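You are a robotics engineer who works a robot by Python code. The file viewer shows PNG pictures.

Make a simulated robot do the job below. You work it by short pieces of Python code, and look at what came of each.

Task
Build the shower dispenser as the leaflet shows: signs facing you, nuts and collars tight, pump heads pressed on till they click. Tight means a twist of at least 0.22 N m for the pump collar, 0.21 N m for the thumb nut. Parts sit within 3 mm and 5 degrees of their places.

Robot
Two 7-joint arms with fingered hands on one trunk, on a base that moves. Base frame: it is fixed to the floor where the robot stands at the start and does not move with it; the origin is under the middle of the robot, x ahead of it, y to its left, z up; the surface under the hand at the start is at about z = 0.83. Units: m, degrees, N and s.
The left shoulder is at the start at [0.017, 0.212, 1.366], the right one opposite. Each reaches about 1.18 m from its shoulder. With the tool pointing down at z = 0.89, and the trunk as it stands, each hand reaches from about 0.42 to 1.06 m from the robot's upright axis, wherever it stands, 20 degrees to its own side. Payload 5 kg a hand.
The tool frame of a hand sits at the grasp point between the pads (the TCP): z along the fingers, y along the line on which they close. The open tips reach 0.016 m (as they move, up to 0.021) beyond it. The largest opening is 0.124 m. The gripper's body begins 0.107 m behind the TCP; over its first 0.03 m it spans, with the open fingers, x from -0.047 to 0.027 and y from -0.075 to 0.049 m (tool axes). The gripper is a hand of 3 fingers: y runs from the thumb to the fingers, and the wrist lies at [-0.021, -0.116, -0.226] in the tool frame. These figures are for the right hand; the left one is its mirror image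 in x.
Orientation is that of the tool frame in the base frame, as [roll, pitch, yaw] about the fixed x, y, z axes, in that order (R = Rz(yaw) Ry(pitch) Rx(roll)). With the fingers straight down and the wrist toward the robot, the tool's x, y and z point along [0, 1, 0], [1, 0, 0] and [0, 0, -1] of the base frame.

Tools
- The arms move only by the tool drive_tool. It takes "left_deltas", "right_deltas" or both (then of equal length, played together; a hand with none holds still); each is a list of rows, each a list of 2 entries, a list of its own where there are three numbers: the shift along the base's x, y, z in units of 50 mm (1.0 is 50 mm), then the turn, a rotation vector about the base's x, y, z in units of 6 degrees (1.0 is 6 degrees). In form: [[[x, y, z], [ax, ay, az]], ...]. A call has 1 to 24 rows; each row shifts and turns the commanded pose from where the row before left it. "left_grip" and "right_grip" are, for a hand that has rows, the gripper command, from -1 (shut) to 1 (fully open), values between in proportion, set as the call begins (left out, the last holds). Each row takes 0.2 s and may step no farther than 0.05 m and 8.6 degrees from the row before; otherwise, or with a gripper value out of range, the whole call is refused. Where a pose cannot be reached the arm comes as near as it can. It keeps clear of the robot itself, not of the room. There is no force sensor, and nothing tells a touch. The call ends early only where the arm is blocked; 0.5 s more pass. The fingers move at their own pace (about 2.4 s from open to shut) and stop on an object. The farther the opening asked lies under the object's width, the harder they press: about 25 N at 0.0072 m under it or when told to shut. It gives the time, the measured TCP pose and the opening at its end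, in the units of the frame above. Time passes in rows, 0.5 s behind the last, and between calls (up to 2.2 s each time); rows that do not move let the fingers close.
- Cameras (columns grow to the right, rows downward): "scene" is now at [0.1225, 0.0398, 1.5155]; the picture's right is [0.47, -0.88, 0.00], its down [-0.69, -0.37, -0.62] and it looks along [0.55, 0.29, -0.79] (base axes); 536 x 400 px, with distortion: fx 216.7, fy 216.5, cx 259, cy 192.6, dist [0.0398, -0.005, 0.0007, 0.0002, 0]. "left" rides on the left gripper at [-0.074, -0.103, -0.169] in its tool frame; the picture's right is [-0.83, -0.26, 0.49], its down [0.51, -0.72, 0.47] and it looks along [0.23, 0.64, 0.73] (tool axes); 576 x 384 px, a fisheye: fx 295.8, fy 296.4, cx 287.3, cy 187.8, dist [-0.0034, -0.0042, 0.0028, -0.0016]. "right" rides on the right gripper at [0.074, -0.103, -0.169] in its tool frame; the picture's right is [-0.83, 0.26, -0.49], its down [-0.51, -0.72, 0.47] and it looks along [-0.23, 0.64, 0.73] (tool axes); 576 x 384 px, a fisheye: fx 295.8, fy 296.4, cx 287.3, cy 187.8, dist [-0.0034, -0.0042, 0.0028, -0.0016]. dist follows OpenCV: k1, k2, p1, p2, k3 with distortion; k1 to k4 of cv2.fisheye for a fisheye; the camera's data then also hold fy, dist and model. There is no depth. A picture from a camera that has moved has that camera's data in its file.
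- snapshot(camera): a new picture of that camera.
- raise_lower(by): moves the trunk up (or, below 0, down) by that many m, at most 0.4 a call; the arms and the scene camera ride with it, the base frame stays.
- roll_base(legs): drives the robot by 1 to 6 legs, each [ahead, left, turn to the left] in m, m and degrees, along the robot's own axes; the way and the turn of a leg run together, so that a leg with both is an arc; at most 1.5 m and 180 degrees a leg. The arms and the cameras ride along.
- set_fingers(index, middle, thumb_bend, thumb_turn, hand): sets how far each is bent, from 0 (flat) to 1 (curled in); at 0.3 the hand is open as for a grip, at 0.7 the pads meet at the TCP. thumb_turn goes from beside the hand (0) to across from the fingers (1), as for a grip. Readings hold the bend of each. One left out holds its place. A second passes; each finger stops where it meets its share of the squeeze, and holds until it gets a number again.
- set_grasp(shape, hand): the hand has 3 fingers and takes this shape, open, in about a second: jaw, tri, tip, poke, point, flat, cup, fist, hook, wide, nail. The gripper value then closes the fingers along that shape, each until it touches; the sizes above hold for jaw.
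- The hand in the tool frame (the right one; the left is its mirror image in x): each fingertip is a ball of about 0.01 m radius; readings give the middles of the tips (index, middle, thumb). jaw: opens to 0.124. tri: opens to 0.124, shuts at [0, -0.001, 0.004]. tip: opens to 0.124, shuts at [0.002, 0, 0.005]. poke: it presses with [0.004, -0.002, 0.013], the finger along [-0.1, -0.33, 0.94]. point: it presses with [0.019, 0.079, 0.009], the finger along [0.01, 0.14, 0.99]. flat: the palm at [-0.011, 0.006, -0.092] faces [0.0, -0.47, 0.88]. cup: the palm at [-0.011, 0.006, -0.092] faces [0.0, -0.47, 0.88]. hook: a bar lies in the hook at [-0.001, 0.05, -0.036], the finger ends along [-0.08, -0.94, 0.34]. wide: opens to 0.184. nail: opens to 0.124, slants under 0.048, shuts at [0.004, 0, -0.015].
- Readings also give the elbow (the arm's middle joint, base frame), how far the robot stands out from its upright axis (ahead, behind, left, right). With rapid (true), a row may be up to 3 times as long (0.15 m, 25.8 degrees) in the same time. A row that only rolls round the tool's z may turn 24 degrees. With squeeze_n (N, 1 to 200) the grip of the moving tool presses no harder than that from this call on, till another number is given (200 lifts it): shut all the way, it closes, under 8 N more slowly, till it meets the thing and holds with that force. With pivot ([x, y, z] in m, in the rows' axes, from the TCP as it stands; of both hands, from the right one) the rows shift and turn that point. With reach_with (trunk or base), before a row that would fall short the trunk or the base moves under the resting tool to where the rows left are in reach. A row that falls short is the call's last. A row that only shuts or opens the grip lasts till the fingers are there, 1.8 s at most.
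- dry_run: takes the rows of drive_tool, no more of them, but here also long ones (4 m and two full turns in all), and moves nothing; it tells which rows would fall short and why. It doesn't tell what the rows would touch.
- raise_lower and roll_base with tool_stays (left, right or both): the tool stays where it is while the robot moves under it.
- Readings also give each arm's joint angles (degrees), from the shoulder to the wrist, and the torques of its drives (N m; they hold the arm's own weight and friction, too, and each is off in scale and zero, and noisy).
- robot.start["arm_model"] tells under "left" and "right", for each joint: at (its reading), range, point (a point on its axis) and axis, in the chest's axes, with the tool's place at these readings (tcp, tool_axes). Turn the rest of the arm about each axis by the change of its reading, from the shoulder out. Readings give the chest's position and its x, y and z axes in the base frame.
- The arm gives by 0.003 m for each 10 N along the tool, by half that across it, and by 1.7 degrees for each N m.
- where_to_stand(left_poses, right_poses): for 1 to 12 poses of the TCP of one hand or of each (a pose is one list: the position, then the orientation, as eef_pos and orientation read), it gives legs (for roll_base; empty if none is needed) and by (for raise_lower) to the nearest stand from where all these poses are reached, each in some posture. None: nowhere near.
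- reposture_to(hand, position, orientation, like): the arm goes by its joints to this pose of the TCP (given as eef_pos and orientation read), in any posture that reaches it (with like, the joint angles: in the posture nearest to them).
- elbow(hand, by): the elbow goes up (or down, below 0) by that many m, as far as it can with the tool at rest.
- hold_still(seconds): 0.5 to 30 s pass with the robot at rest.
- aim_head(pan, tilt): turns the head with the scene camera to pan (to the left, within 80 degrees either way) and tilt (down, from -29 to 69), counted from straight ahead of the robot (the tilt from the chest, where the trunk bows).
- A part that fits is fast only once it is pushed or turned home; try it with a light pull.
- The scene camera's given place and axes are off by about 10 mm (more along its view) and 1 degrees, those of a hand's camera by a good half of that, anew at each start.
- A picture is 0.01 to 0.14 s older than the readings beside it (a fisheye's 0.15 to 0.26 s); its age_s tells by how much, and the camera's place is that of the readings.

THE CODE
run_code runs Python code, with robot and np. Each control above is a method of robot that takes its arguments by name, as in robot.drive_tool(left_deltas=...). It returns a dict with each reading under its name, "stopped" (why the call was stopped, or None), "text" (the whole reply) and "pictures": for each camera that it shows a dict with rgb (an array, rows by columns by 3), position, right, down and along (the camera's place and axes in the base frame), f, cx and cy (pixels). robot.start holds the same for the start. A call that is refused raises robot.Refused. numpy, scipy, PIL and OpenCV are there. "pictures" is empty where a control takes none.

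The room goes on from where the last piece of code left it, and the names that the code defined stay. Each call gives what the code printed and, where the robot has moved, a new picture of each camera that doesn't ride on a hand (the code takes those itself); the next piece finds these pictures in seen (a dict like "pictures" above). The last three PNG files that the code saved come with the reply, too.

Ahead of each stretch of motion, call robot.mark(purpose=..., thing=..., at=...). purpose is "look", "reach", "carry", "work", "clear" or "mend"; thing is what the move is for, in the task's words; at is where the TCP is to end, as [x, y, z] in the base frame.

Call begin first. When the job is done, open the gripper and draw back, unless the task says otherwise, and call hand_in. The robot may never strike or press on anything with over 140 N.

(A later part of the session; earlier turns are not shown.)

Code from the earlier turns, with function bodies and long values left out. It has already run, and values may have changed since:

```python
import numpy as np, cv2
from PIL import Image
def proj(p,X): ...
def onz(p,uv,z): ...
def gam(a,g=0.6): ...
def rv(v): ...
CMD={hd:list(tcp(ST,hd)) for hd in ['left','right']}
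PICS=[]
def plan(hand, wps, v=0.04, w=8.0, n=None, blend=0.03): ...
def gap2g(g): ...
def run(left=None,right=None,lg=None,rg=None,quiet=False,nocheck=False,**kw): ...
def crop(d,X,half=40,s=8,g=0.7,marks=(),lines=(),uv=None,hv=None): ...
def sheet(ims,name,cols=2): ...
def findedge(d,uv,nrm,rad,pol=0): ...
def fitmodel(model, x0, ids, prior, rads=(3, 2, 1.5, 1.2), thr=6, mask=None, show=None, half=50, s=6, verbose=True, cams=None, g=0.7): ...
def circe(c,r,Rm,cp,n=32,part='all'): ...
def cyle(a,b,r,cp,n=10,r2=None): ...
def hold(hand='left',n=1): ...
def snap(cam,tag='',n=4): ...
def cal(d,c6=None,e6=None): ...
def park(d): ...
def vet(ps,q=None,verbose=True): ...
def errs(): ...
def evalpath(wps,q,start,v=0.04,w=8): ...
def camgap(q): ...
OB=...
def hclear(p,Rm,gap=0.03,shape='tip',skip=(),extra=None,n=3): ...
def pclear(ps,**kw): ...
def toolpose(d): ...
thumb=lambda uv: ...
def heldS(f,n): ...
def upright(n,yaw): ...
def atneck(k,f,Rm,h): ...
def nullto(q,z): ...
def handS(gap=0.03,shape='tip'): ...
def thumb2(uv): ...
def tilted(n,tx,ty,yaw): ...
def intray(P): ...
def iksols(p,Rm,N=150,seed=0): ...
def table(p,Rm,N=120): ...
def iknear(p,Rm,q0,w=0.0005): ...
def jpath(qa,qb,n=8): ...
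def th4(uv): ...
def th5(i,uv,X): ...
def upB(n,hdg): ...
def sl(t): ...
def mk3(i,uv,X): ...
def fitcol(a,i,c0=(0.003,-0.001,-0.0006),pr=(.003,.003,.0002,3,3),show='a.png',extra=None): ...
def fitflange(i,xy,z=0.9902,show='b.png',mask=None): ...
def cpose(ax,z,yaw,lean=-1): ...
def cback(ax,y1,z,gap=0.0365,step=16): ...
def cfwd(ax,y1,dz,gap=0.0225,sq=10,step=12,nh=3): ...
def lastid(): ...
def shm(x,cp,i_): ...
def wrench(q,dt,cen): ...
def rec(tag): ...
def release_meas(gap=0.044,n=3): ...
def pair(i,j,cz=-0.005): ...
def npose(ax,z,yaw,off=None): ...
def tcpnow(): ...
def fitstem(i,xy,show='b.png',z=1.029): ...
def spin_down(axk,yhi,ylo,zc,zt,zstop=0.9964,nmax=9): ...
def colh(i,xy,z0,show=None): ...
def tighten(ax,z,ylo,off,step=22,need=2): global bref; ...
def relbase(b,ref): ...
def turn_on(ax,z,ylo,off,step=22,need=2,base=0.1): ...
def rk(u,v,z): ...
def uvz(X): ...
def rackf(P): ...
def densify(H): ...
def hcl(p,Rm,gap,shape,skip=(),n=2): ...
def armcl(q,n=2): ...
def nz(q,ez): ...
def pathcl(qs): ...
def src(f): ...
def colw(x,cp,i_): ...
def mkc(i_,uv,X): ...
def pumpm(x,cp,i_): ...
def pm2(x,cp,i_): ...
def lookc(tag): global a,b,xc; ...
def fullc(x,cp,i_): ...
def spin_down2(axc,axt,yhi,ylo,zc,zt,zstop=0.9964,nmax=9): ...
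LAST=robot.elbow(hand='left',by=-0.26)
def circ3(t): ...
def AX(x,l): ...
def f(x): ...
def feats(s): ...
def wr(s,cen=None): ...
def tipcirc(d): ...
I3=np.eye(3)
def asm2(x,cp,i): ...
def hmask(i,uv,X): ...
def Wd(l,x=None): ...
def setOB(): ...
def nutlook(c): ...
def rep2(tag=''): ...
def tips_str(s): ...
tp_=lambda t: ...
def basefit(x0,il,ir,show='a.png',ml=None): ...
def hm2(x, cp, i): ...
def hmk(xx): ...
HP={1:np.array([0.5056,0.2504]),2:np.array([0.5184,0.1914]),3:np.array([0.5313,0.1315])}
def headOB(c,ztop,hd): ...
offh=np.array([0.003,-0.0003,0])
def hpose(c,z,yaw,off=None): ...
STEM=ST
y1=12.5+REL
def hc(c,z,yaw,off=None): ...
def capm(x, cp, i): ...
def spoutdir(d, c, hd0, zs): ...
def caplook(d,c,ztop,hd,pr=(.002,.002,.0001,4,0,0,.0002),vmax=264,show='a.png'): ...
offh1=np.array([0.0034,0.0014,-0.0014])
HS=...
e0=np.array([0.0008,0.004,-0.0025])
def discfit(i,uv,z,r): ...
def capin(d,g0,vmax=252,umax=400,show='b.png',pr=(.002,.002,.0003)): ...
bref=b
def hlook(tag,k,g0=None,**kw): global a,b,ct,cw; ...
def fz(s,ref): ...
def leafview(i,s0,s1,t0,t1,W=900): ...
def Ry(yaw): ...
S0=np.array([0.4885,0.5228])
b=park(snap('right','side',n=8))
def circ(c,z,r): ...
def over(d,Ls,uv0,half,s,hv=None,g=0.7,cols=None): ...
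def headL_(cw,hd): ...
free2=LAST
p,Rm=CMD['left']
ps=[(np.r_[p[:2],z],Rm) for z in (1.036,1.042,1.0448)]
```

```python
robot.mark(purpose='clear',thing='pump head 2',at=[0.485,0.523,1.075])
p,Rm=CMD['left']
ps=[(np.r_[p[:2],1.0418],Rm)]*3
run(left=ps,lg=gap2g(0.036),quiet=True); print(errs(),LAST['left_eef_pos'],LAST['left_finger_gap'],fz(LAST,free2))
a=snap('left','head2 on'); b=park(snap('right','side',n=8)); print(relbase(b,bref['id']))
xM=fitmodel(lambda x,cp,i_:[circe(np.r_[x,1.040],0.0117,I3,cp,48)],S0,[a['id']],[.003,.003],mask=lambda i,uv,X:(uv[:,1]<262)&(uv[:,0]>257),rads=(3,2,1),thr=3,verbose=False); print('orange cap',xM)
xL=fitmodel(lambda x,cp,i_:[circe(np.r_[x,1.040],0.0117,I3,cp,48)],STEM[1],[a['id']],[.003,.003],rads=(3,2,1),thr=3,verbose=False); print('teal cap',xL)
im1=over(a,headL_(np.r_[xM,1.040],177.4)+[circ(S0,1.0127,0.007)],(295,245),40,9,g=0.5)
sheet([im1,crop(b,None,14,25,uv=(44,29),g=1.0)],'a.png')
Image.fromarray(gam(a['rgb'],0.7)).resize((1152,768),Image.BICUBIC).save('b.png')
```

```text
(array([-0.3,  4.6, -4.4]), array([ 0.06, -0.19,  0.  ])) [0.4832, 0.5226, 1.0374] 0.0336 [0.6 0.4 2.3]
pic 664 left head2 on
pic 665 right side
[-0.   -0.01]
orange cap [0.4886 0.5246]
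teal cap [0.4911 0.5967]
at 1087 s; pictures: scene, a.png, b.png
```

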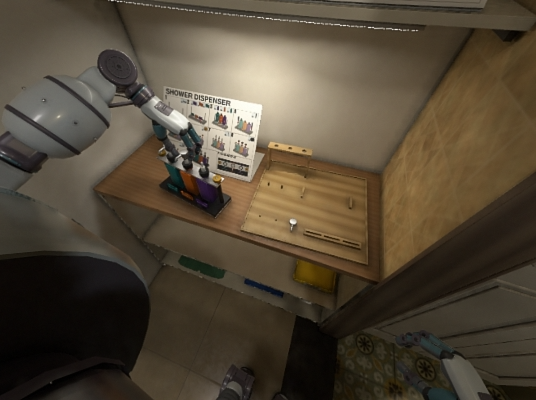

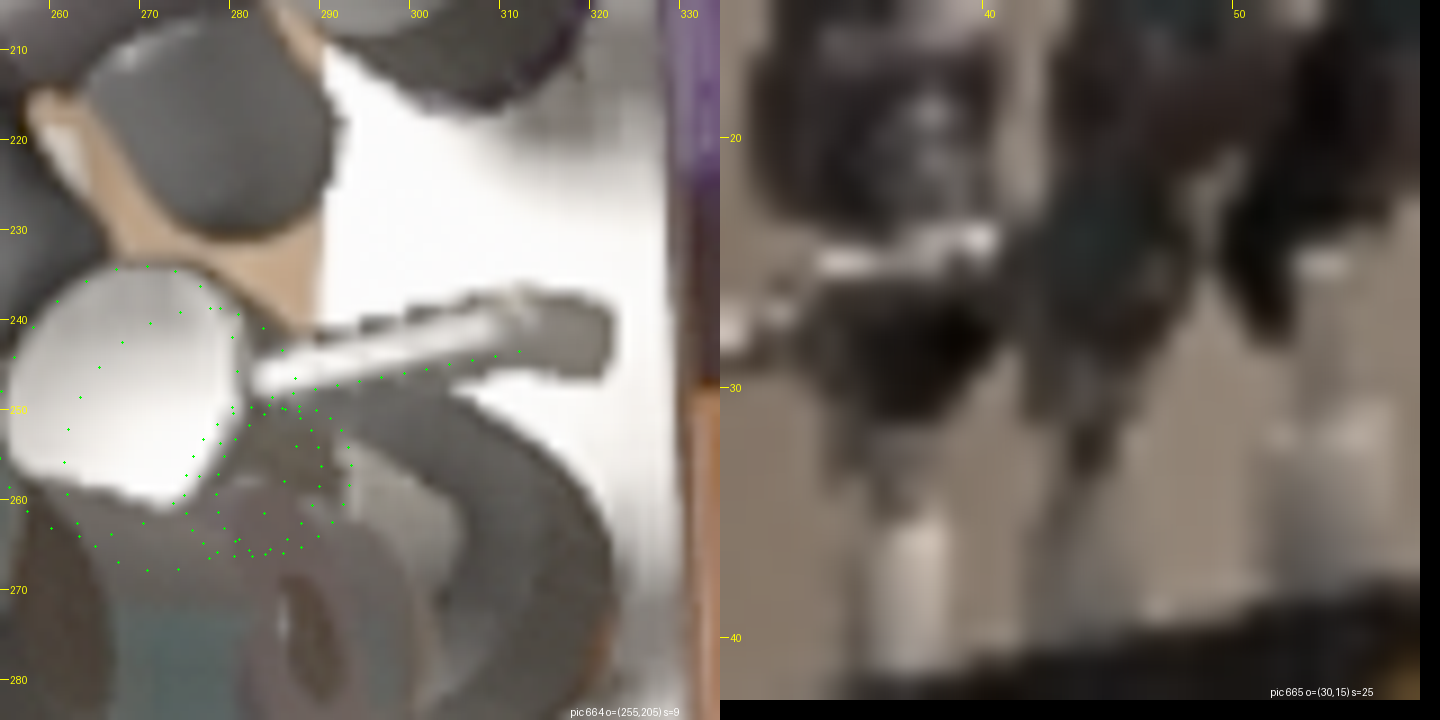

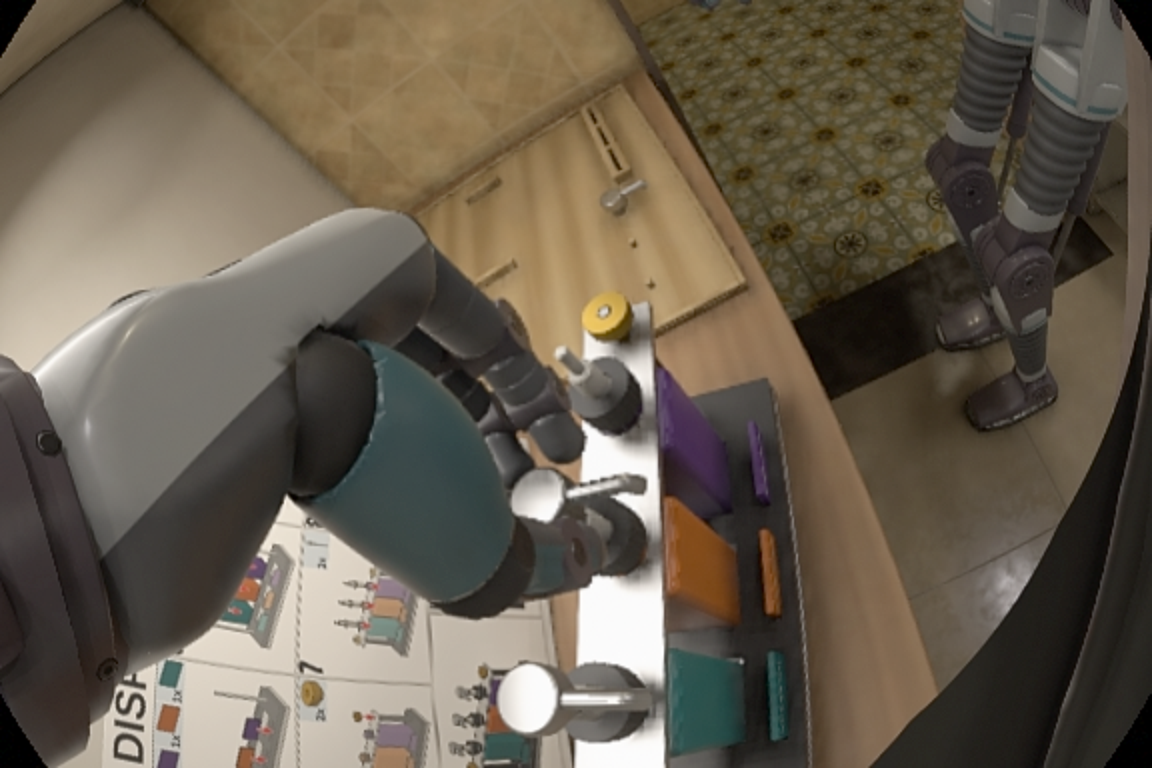

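```python
a=snap('left','head2 on',n=8)
sheet([crop(a,None,40,9,uv=(293,245),g=0.7),crop(a,None,40,9,uv=(288,343),g=0.7)],'a.png')
```

```text
pic 666 left head2 on
at 1087 s; pictures: a.png
```

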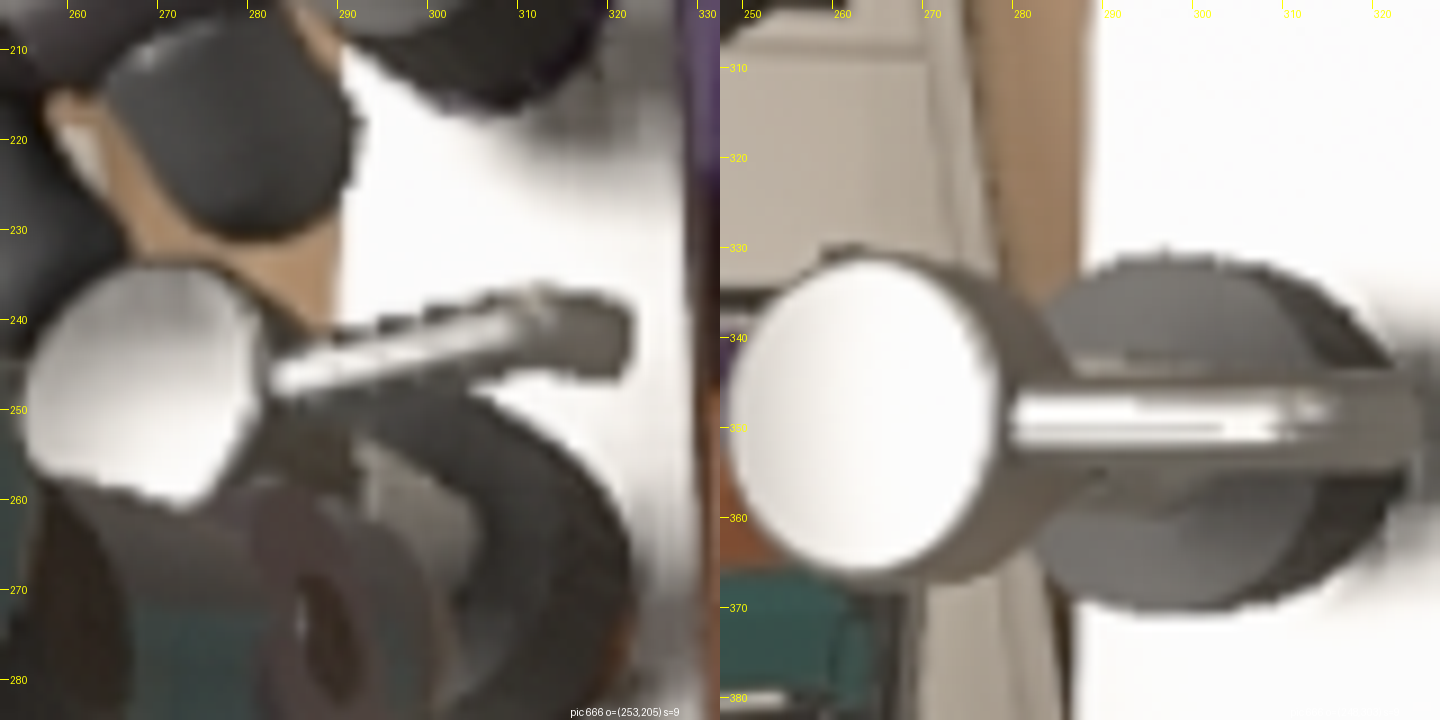

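```python
def edgehead(d,uvA,uvB,z,rad=2.0,n=30):
    A=np.array(uvA,float);Bq=np.array(uvB,float); uv=A+(Bq-A)*np.linspace(0,1,n)[:,None]; t=(Bq-A)/np.linalg.norm(Bq-A); nn=np.tile([t[1],-t[0]],(n,1))
    off,mag=findedge(d,uv,nn,rad); q=uv+off[:,None]*nn; c_=cal(d); P=np.array([onz(c_,u,z) for u in q])[:,:2]
    m=P.mean(0); U,S_,V=np.linalg.svd(P-m); dr=V[0]*np.sign(V[0]@(P[-1]-P[0])); return round(np.degrees(np.arctan2(dr[1],dr[0]))%360,1),m.round(4),round(S_[1]/np.sqrt(n)*1000,2)
print('orange upper',edgehead(a,(291,241),(309,237.3),1.036,1.5))
print('teal upper',edgehead(a,(294,344.2),(312,344),1.035,1.5),'lower',edgehead(a,(298,355),(312,355),1.035,1.5))
print('plate back',edgehead(a,(290,292),(288,330),0.9684,3),'front',edgehead(a,(328.5,215),(332,330),0.9684,3,60))
c_=cal(a)
for nm,cc,tip in (('teal',xL,(321,349.3)),('orange',xM,(318.5,242.3))):
    for z in (1.032,1.030,1.028,1.026):
        X=onz(c_,tip,z)[:2]-cc; print(nm,z,round(np.linalg.norm(X),4),round(np.degrees(np.arctan2(X[1],X[0]))%360,1))
d=PICS[654]; print('654 orange upper',edgehead(d,(290,239.8),(308,237),1.061,1.5),'lower',edgehead(d,(293,248.3),(309,245.3),1.061,1.5))
print(LAST['left_fingertips'])
```

```text
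orange upper (np.float64(179.4), array([0.4636, 0.5206]), np.float64(0.12))
teal upper (np.float64(171.7), array([0.4641, 0.5946]), np.float64(0.31)) lower (np.float64(179.4), array([0.4629, 0.6014]), np.float64(0.06))
plate back (np.float64(86.2), array([0.5115, 0.5573]), np.float64(0.13)) front (np.float64(87.7), array([0.4683, 0.5261]), np.float64(0.64))
teal 1.032 0.038 177.6
teal 1.03 0.0371 177.7
teal 1.028 0.0362 177.8
teal 1.026 0.0353 177.9
orange 1.032 0.0375 179.5
orange 1.03 0.0366 181.0
orange 1.028 0.0358 182.5
orange 1.026 0.035 184.1
654 orange upper (np.float64(176.8), array([0.4664, 0.5209]), np.float64(0.54)) lower (np.float64(178.7), array([0.4649, 0.5285]), np.float64(0.14))
[[-0.0096, 0.027, 0.0056], [0.0167, 0.0286, 0.0049], [-0.0014, -0.0285, 0.004]]
at 1087 s; pictures: none, as the robot has not moved
```

```python
ims=[]
for i in (654,656,658,660,662,666):
    d=PICS[i]; zt={654:1.0656,656:1.0482,658:1.0443,660:1.039,662:1.0405,666:1.040}[i]
    xc=fitmodel(lambda x,cp,i_:[circe(np.r_[x,zt],0.0117,I3,cp,48)],S0,[i],[.003,.003],mask=lambda i,uv,X:(uv[:,1]<252)&(uv[:,0]>255.5),rads=(3,2,1),thr=3,verbose=False)
    ims.append(over(d,headL_(np.r_[xc,zt],177.4)[::3],(290,243),40,6,hv=22,g=0.7))
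    x=fitmodel(lambda x,cp,i_:cyle(np.r_[xc,zt-0.005]+rv([0,0,x[0]])@[0.016,x[1],0],np.r_[xc,zt-0.005]+rv([0,0,x[0]])@[0.034,x[1],0],x[2],cp,n=20),[178,0,0.0032],[i],[5,0.0003,0.0003],rads=(2,1.5,1),thr=8,verbose=False)
    print(i,d['tag'],xc.round(4),x.round(4),d['st']['left_orientation'])
sheet(ims,'a.png',cols=3)
print('purple',discfit(a['id'],(280.5,176.5),1.029,0.0034))
```

```text
654 head2 hover [0.4896 0.5239] [177.1795  -0.0003   0.0026] [179.0, -0.1, 16.5]
656 head2 on stem [0.4879 0.5225] [177.5869   0.0004   0.0033] [179.0, -0.2, 16.1]
658 head2 deeper [0.4889 0.5229] [177.5367   0.0002   0.0033] [179.0, -0.3, 16.1]
660 head2 press [0.4901 0.5224] [178.5132   0.       0.0034] [179.0, -0.5, 16.2]
662 head2 pull [0.4909 0.5226] [180.3866   0.0001   0.0034] [179.0, -0.2, 16.0]
666 head2 on [0.4884 0.5246] [179.5185  -0.0001   0.0025] [179.0, -0.2, 16.0]
purple [0.4842 0.453 ]
at 1087 s; pictures: a.png
```

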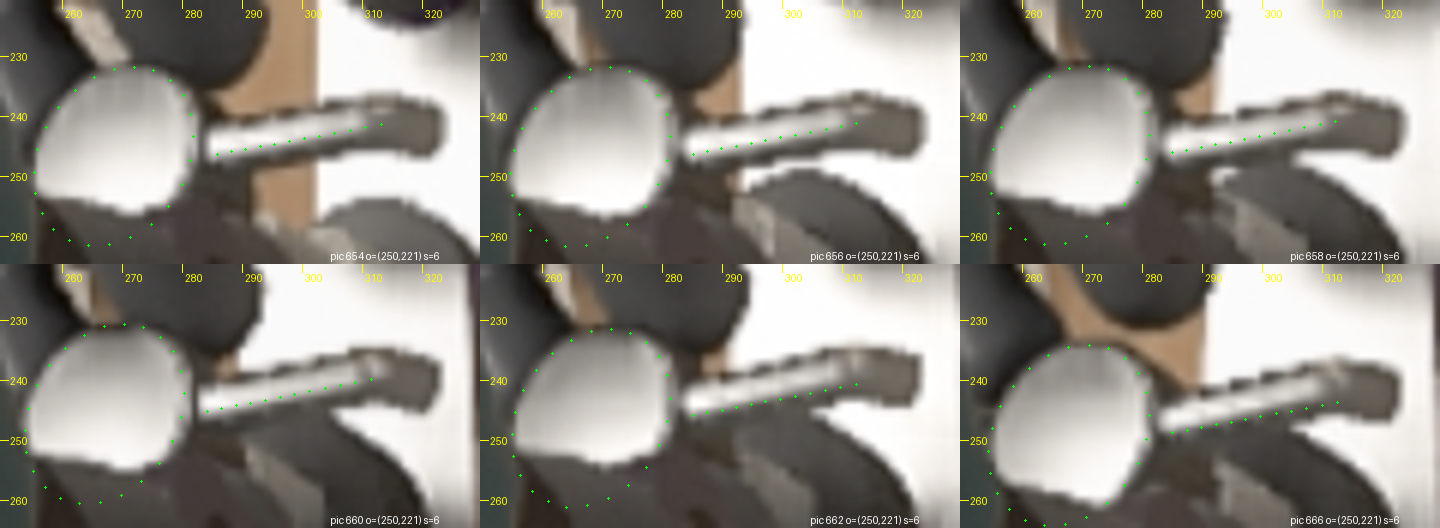

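```python
tp,Rt=toolpose(a); cM=np.r_[0.4884,0.5246,1.040]; nt=Rt.T@(cM-tp); print(nt.round(4))
robot.mark(purpose='work',thing='pump head 2: spout to the front',at=[0.485,0.523,1.038])
p,Rm=CMD['left']; g=(p+Rm@[nt[0]-0.0042,nt[1]-0.0012,0]*0.7,Rm); print(g[0]-p)
run(left=[g]*3,lg=gap2g(0.012),squeeze_n=9,quiet=True); print(errs(),LAST['left_eef_pos'],LAST['left_finger_gap'],fz(LAST,free2),(np.array(LAST['left_fingertips'])*1000).round(1).tolist())
def spoutfit(d,c0,zt,vmax=252,show='a.png'):
    i=d['id']
    xc=fitmodel(lambda x,cp,i_:[circe(np.r_[x,zt],0.0117,I3,cp,48)],c0[:2],[i],[.003,.003],mask=lambda i,uv,X:(uv[:,1]<vmax)&(uv[:,0]>255.5),rads=(3,2,1),thr=3,verbose=False)
    x=fitmodel(lambda x,cp,i_:cyle(np.r_[xc,zt-0.005]+rv([0,0,x[0]])@[0.016,x[1],0],np.r_[xc,zt-0.005]+rv([0,0,x[0]])@[0.034,x[1],0],x[2],cp,n=20),[179,0,0.0033],[i],[5,0.0002,0.0001],rads=(3,2,1.5,1),thr=8,verbose=False)
    im=over(d,headL_(np.r_[xc,zt],177.3)[::3],(290,243),40,12,hv=22,g=0.7)
    if show: im.save(show)
    print('cap',xc.round(4),'spout',x.round(4)); return xc,x,im
a=snap('left','head2 regrip',n=6); xc,xs,_=spoutfit(a,cM,1.040)
```

```text
[ 0.0056 -0.0008 -0.0022]
[ 0.0005  0.0016 -0.    ]
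(array([ 1.8,  4.5, -3.2]), array([ 0.06, -0.19,  0.  ])) [0.4858, 0.5241, 1.0386] 0.0198 [0.4 0.1 2.6] [[-8.6, 18.9, 4.0], [15.6, 18.1, 4.9], [-0.2, -19.7, 2.8]]
pic 667 left head2 regrip
cap [0.4904 0.5238] spout [181.2137   0.0001   0.0034]
at 1088 s; pictures: scene, a.png
```

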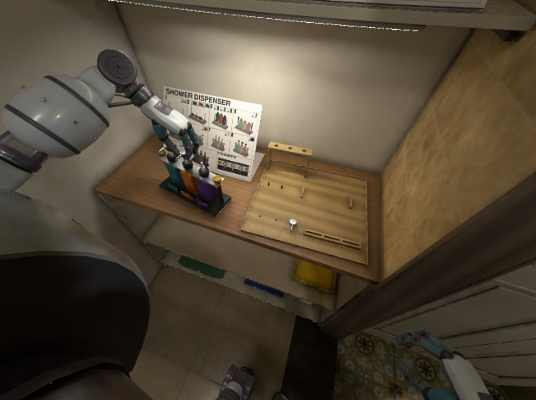

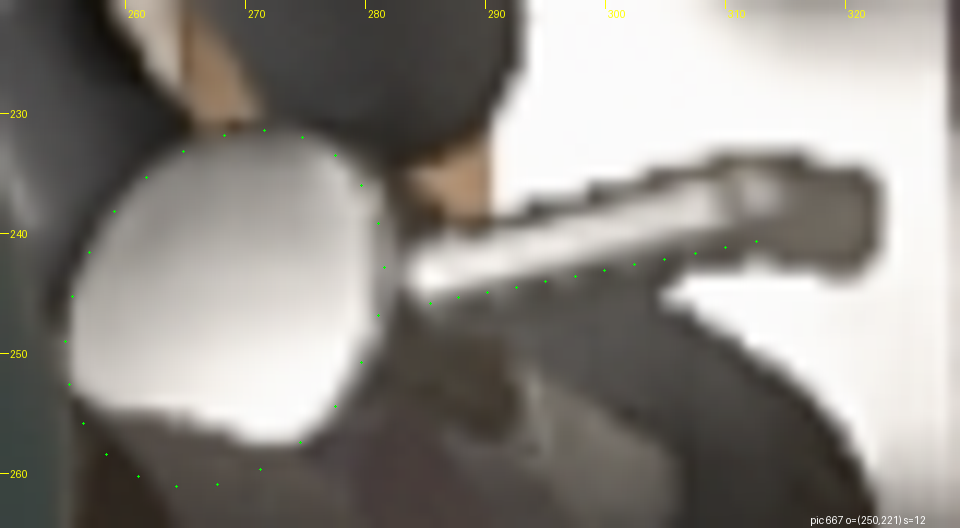

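```python
p,Rm=CMD['left']; c=p+Rm@[0.0047,0.0012,0]
ps=[(c+rv([0,0,t])@(p-c),rv([0,0,t])@Rm) for t in (-2.1,-4.2)]
run(left=ps,quiet=True); print(errs(),LAST['left_eef_pos'],LAST['left_finger_gap'],fz(LAST,free2),LAST['left_joint torques'])
a=snap('left','head2 turned',n=6); xc,xs,_=spoutfit(a,cM,1.040); b=park(snap('right','side',n=8)); print(relbase(b,bref['id']))
Image.fromarray(gam(a['rgb'],0.7)).resize((1152,768),Image.BICUBIC).save('b.png')
```

```text
(array([ 1.8,  5.8, -3. ]), array([-0.04, -0.31, -0.1 ])) [0.4858, 0.5257, 1.0388] 0.0198 [-0.4  0.5  3.7] [18.1, 34.02, 16.26, 5.72, 1.43, 0.04, 0.22]
pic 668 left head2 turned
cap [0.4914 0.5244] spout [177.678    0.0007   0.0034]
pic 669 right side
[0.02 0.  ]
at 1089 s; pictures: scene, a.png, b.png
```

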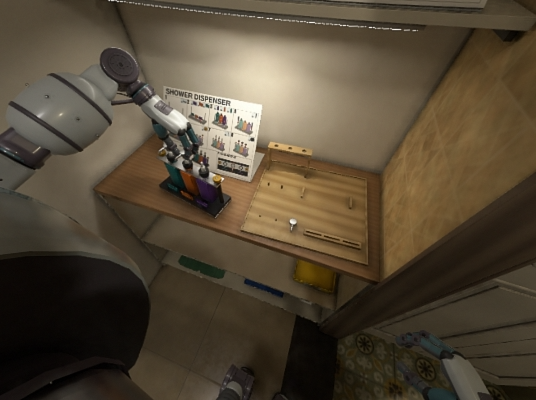

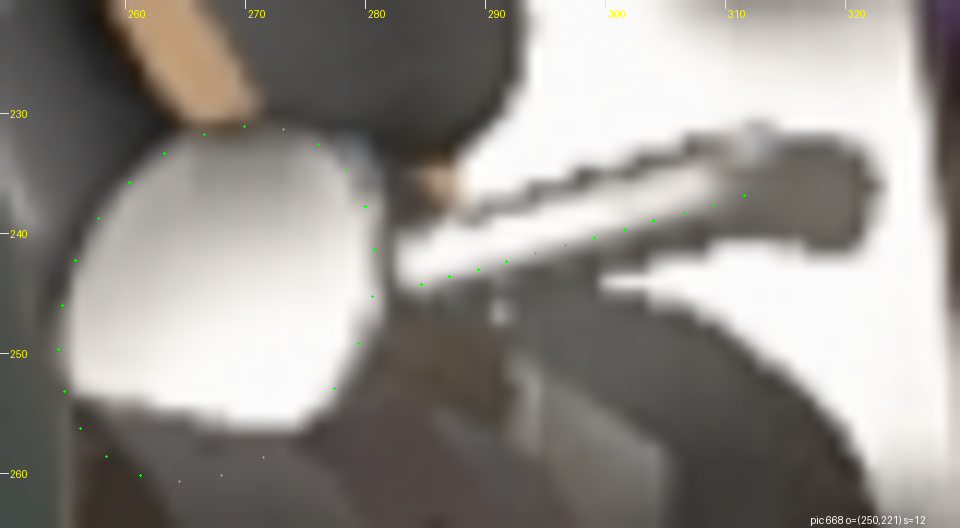

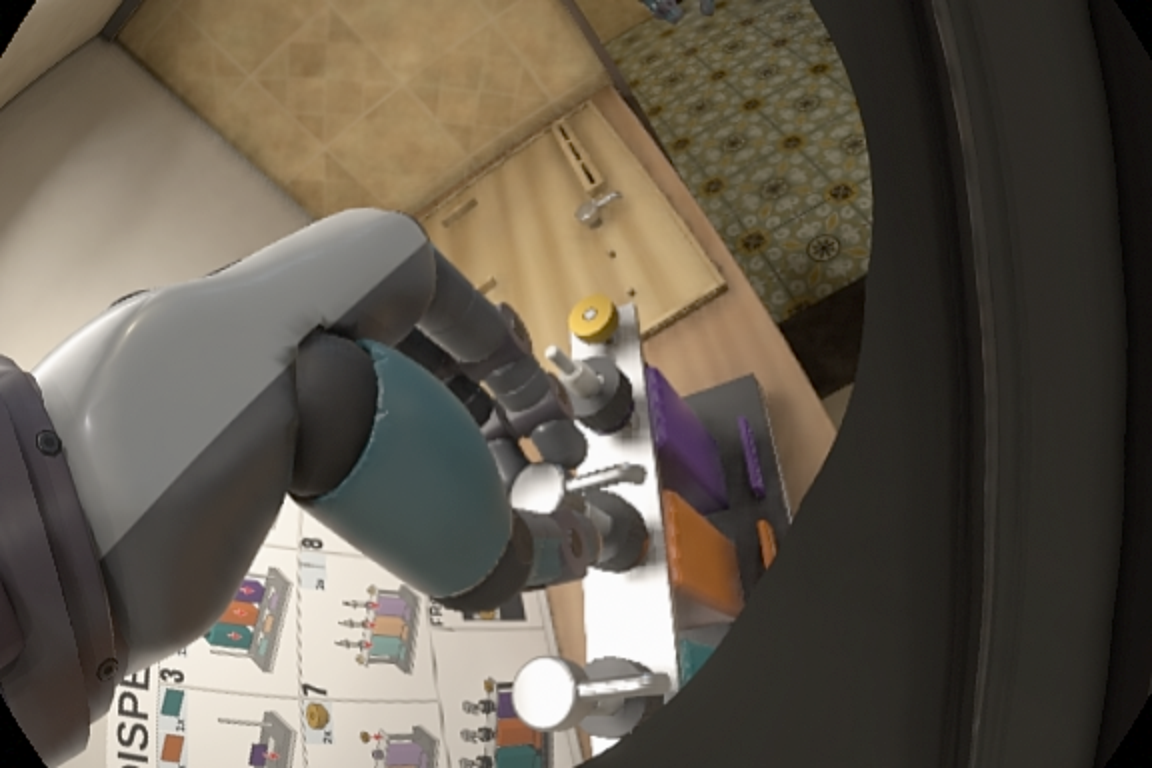

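```python
OB['headM']=headOB(np.array([0.489,0.5235]),1.040,178)
q0=LAST['left_joint angles']; p0,R0=CMD['left']
wps=[(p0+[0,0,0.038],R0),(np.array([0.50,0.36,1.078]),Ry(23)),(np.array([0.52,0.21,0.99]),Ry(31)),hc(HP[3],0.915,y1),hc(HP[3],0.882,y1)]
ev,Q=evalpath(wps,q0,CMD['left']); print(ev, Q[-1].round(), pathcl(Q),camgap(Q[-1]))
ps=plan('left',wps,v=0.04,w=8,blend=0.02)
print(len(ps)); print(pclear(ps,gap=0.036,shape='jaw')); print(pclear(ps[1:],gap=0.036,shape='jaw')); vet(ps)
gg=hc(HP[3],0.8585,y1); print(hclear(gg[0]+e0,gg[1],gap=0.036,shape='jaw',n=5))
for p,Rm in ps[:4]: print(p.round(4))
```

```text
{'marg': np.float64(20.0), 'q6': np.float64(71.0), 'elb': (np.float64(1.0), np.float64(1.18)), 'err': np.float64(0.0), 'cl': array([0.07, 0.07, 0.11, 0.13]), 'trav': np.float64(241.0), 'n': 15} [ 24.  39. -28. 119.  52. -71. -15.] [(0.071, 'nutR', 3, 14), (0.075, 'plate', 3, 14), (0.079, 'shelf', 0, 1)] (0.108, -0.03)
15
[(0.0098, 'headM', 5, 0), (0.0144, 'head3', 5, 14), (0.0245, 'holder', 0, 14), (0.0245, 'pumpM', 5, 0)]
[(0.0144, 'head3', 5, 13), (0.0243, 'headM', 5, 0), (0.0245, 'holder', 0, 13), (0.0315, 'tray', 0, 13)]
rows 15 clear asm/shelf/wall/table [0.074 0.068 0.106 0.125] err 0.0 margin [ 76.  61. 119.  20.  60.  22. 105.] end [ 23.  38. -28. 119.  52. -71. -15.] [0.14 0.5  1.  ]
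[(0.0055, 'tray', 0), (0.0066, 'head3', 5), (0.0123, 'holder', 0), (0.0135, 'table', 0), (0.0924, 'restL', 17)]
[0.484  0.5199 1.0578]
[0.4855 0.5053 1.0793]
[0.4891 0.4684 1.0792]
[0.4929 0.4311 1.0788]
at 1089 s; pictures: none, as the robot has not moved
```

```python
robot.mark(purpose='clear',thing='pump head 2',at=[0.486,0.525,1.06])
run(left=hold('left',2),lg=gap2g(0.036),quiet=True); print(LAST['left_finger_gap'])
a=snap('left','head2 let go',n=4); xc,xs,im0=spoutfit(a,cM,1.040,vmax=256,show='b.png')
assert LAST['left_finger_gap']>0.03 and abs(xs[0]-177.3)<2.5
robot.mark(purpose='reach',thing='pump head 3',at=[0.529,0.130,0.8585])
run(left=ps+ps[-1:]*2,quiet=True)
print(errs(),LAST['left_joint angles'],LAST['left_elbow'],LAST['left_finger_gap'])
a=snap('left','head3 hover'); b=park(snap('right','side',n=8)); print(relbase(b,bref['id']))
x,nt,ccmd=caplook(a,HP[3],0.860,192.5)
print(spoutdir(a,x,192.5,0.857))
crop(b,None,26,20,uv=(42,34),g=0.9,hv=20).save('c.png')
```

```text
0.0366
pic 670 left head2 let go
cap [0.4904 0.5239] spout [178.6735   0.0004   0.0034]
(array([ 1.2,  3.8, -4. ]), array([-0.22, -0.03,  0.  ])) [23.3, 38.8, -27.3, 118.6, 52.7, -70.1, -15.9] [0.1359, 0.4952, 1.0043] 0.0367
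pic 671 left head3 hover
pic 672 right side
[0.02 0.  ]
cap [  0.5284   0.1326   0.86   197.5067   0.       0.       0.0116] in tool [ 0.001  -0.0036  0.0201] cmd frame [0.5272 0.1288 0.8644]
(np.float64(191.09246096256106), np.float64(191.4483334733562))
at 1094 s; pictures: scene, b.png, a.png, c.png
```

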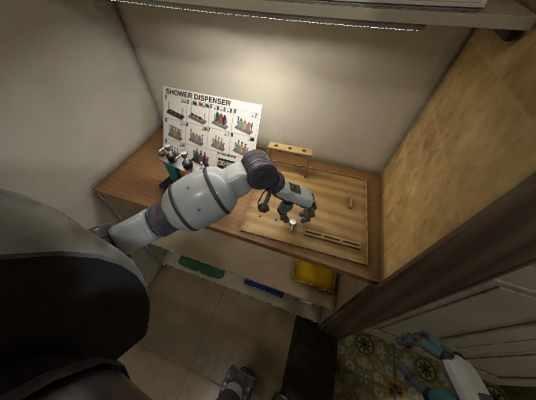

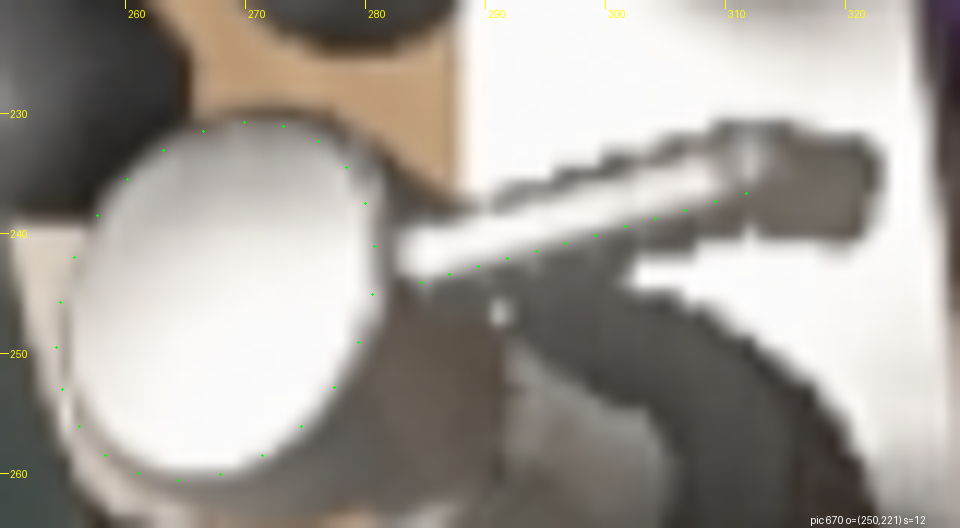

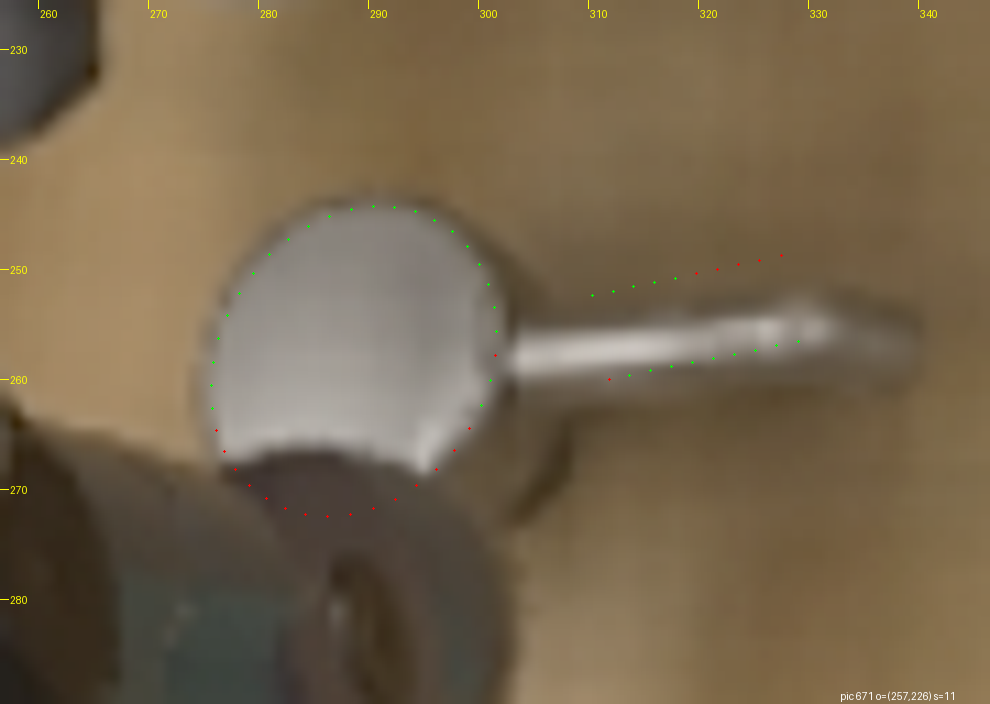

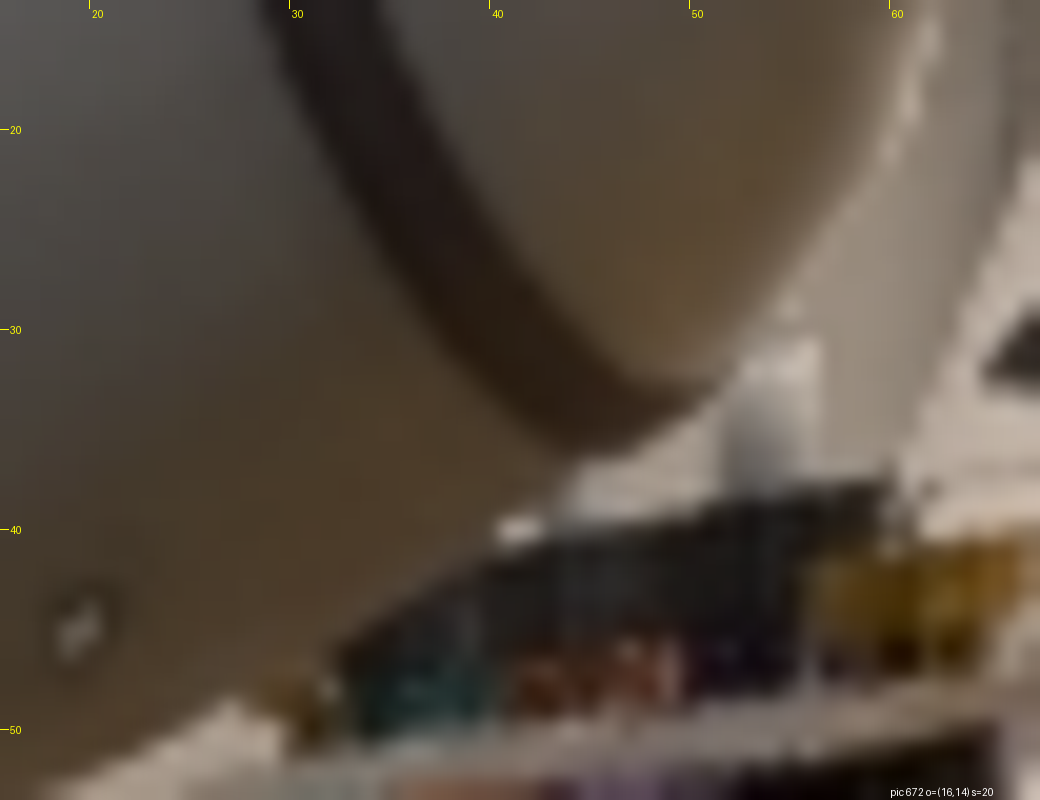

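```python
g=hpose(ccmd,ccmd[2]-0.0018,y1); g=(g[0]-g[1]@[0.0006,0,0],g[1]); print(g[0],offh)
p,Rm=CMD['left']
ps=plan('left',[(np.r_[g[0][:2],p[2]-0.006],g[1]),g],v=0.011,w=8,blend=0.003); print(len(ps))
run(left=ps+ps[-1:],quiet=True); print(errs(),tcpnow()[0])
a=snap('left','head3 around'); x,nt,cc2=caplook(a,x[:2],0.860,192.5,show='a.png')
```

```text
[0.5244 0.1265 0.8626] [ 0.003  -0.0003  0.    ]
3
(array([ 0.3,  2.8, -2.7]), array([-0.22, -0.03,  0.  ])) [0.5247 0.1293 0.8599]
pic 673 left head3 around
cap [  0.5276   0.1317   0.86   188.4936   0.       0.       0.0116] in tool [ 0.0033  0.     -0.0009] cmd frame [0.5271 0.1284 0.8635]
at 1095 s; pictures: scene, a.png
```

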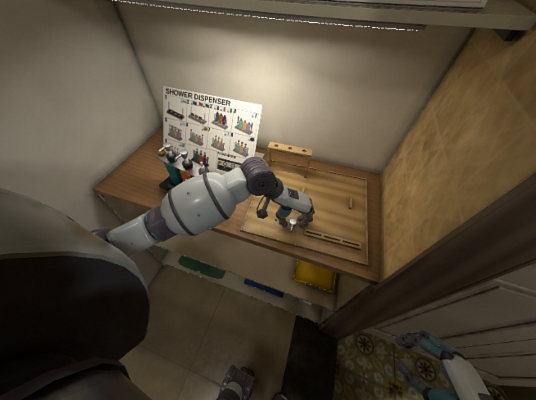

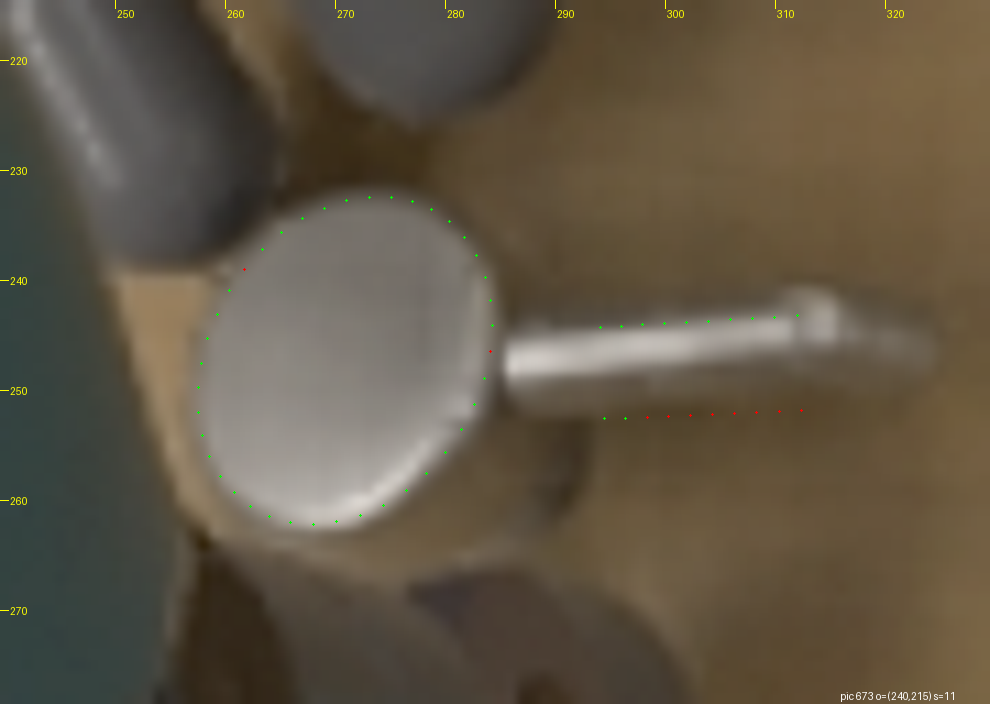

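```python
p,Rm=CMD['left']; g=(p+[0,0,-0.0008],Rm)
run(left=[g]*5,lg=gap2g(0.011),squeeze_n=12,quiet=True); print(errs(),LAST['left_finger_gap'],(np.array(LAST['left_fingertips'])*1000).round(1).tolist())
a=snap('left','head3 held'); ct,cw=capin(a,offh1,show=None); print(ct.round(4),cw.round(4),spoutdir(a,cw,192.5,cw[2]-0.003)); a1=a
assert 0.0155<LAST['left_finger_gap']<0.023 and np.linalg.norm(ct-offh1)<0.003
OB.pop('head3',None)
robot.mark(purpose='carry',thing='pump head 3',at=[0.481,0.451,1.047])
p0,R0=CMD['left']
ps=plan('left',[(p0+[0,0,0.035],R0)],v=0.015,w=8,blend=0.005)
run(left=ps,quiet=True); print(len(ps),errs(),LAST['left_finger_gap'],(np.array(LAST['left_fingertips'])*1000).round(1).tolist())
a=snap('left','head3 lifted'); ct,cw=capin(a,ct,show=None); tp,Rt=toolpose(a); yaw=np.degrees(np.arctan2(Rt[1,0],Rt[0,0])); print(ct.round(4),cw.round(4),yaw,spoutdir(a,cw,193,cw[2]-0.003))
sheet([crop(d_,None,45,8,uv=(290,245),hv=32) for d_ in (a1,a,PICS[627],PICS[652])],'a.png')
```

```text
(array([ 0.2,  3.6, -3. ]), array([-0.16, -0.11,  0.  ])) 0.0179 [[-8.3, 16.6, 4.8], [15.5, 18.5, 5.1], [-0.9, -18.9, 2.1]]
pic 674 left head3 held
[ 0.0049  0.0015 -0.0015] [0.5295 0.1314 0.8596] (np.float64(196.11274927517695), np.float64(193.55940369281478))
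4 (array([ 0.5,  4. , -4.1]), array([-0.3 , -0.09, -0.1 ])) 0.0179 [[-8.3, 16.6, 4.8], [15.5, 18.5, 5.1], [-0.9, -18.9, 2.1]]
pic 675 left head3 lifted
[ 0.005   0.0015 -0.0016] [0.5293 0.1318 0.8946] 34.36056206994384 (np.float64(196.21600777467967), np.float64(192.97028239401354))
at 1098 s; pictures: scene, a.png
```

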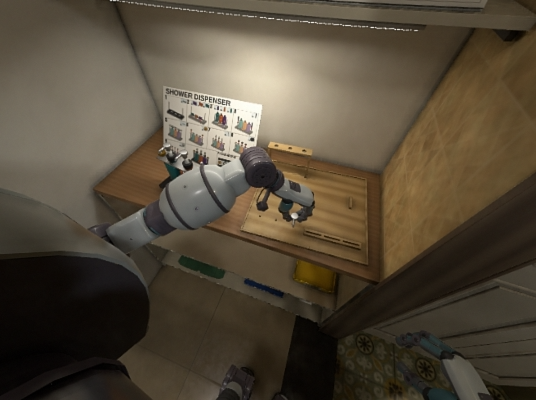

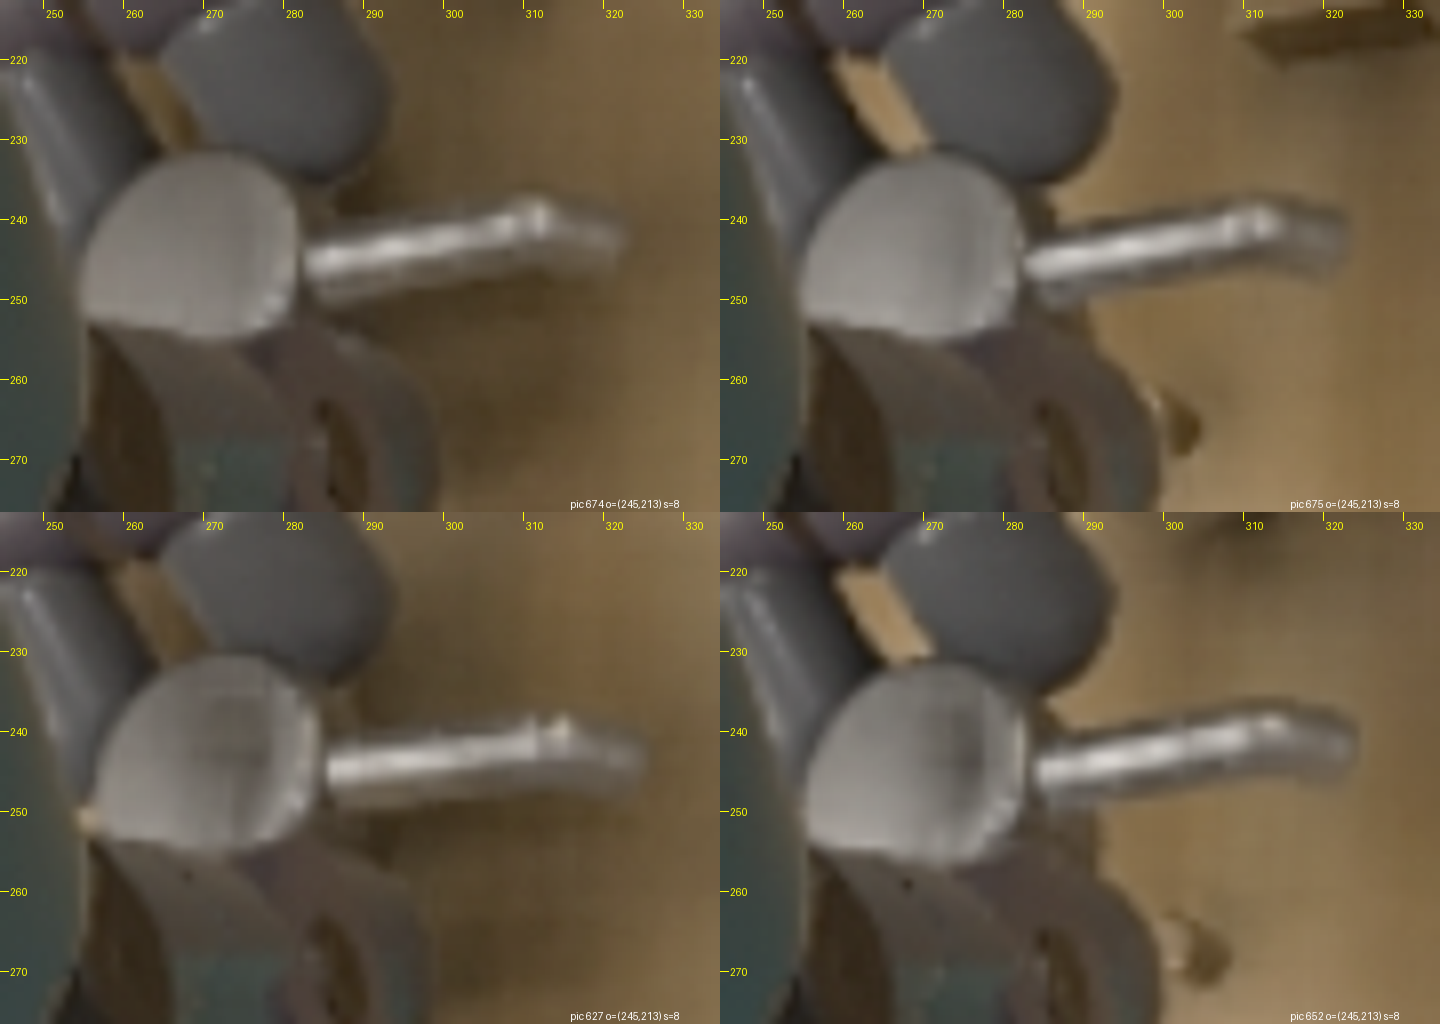

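```python
S3=np.array([0.4857,0.4513]); y3=15.5
wps=[(np.array([0.515,0.20,1.0]),Ry(29)),(np.array([0.495,0.33,1.076]),Ry(22)),hc(S3+[-0.0003,-0.0005],1.066,y3,ct)]
ev,Q=evalpath(wps,LAST['left_joint angles'],CMD['left']); print(ev, Q[-1].round(), pathcl(Q),camgap(Q[-1]))
ps=plan('left',wps,v=0.04,w=8,blend=0.02); pc=pclear(ps,gap=0.019,shape='jaw',extra=HS); print(pc); assert vet(ps) and pc[0][0]>0.01 and pathcl(Q)[0][0]>0.03
run(left=ps+ps[-1:]*2,quiet=True); print(errs(),LAST['left_finger_gap'],LAST['left_joint angles'],LAST['left_elbow'])
hlook('head3 hover',-1)
Image.fromarray(gam(a['rgb'],0.7)).resize((1152,768),Image.BICUBIC).save('b.png')
xc,xs,_=spoutfit(a,cw,cw[2],show=None)
im1=over(a,headL_(cw,177.3)+[circ(S3,1.029,0.0034),circ(S3,1.0127,0.007)],(295,245),40,9,g=0.5)
sheet([im1,crop(b,None,14,25,uv=(53,24),g=1.0)],'c.png')
print(proj(cal(b),np.array([np.r_[S3,1.029],np.r_[S3,1.0127],np.r_[cw[:2],cw[2]-0.022]])))
```

```text
{'marg': np.float64(19.0), 'q6': np.float64(73.0), 'elb': (np.float64(1.01), np.float64(1.17)), 'err': np.float64(0.0), 'cl': array([0.08, 0.09, 0.11, 0.14]), 'trav': np.float64(198.0), 'n': 11} [ 10.  65.  11. 111. 101. -86. -55.] [(0.082, 'nutR', 3, 0), (0.089, 'plate', 4, 0), (0.093, 'bottles', 4, 0)] (0.064, -0.092)
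[(0.0139, 'pumpR', 22, 10), (0.0418, 'headM', 5, 10), (0.0484, 'colR', 22, 10), (0.0503, 'tray', 22, 0)]
rows 11 clear asm/shelf/wall/table [0.083 0.092 0.109 0.139] err 0.0 margin [ 76.  63. 121.  19.  63.  28. 117.] end [ 10.  64.  11. 111. 101. -87. -55.] [0.05 0.65 1.16]
(array([ 0.4,  6.2, -4.6]), array([ 0.03, -0.1 , -0.1 ])) 0.0175 [9.3, 64.6, 11.0, 110.3, 101.0, -86.7, -56.2] [0.0489, 0.6501, 1.1681]
pic 676 left head3 hover
pic 677 right side
head3 hover cap in tool [ 0.0058  0.0008 -0.0016] world [0.4861 0.454  1.0644] tq [17.71, 30.96, 16.23, 5.08, 1.21, 0.42, 0.24] res [0.03 0.02 0.04] base [-0. -0.] [[-7.8, 16.6, 3.3], [15.5, 18.5, 5.1], [-0.9, -18.9, 2.1]]
cap [0.4861 0.454 ] spout [176.4668  -0.0001   0.0026]
[[53.5305 24.3464]
 [53.5025 30.969 ]
 [53.3266 19.0218]]
at 1101 s; pictures: scene, a.png, b.png, c.png
```

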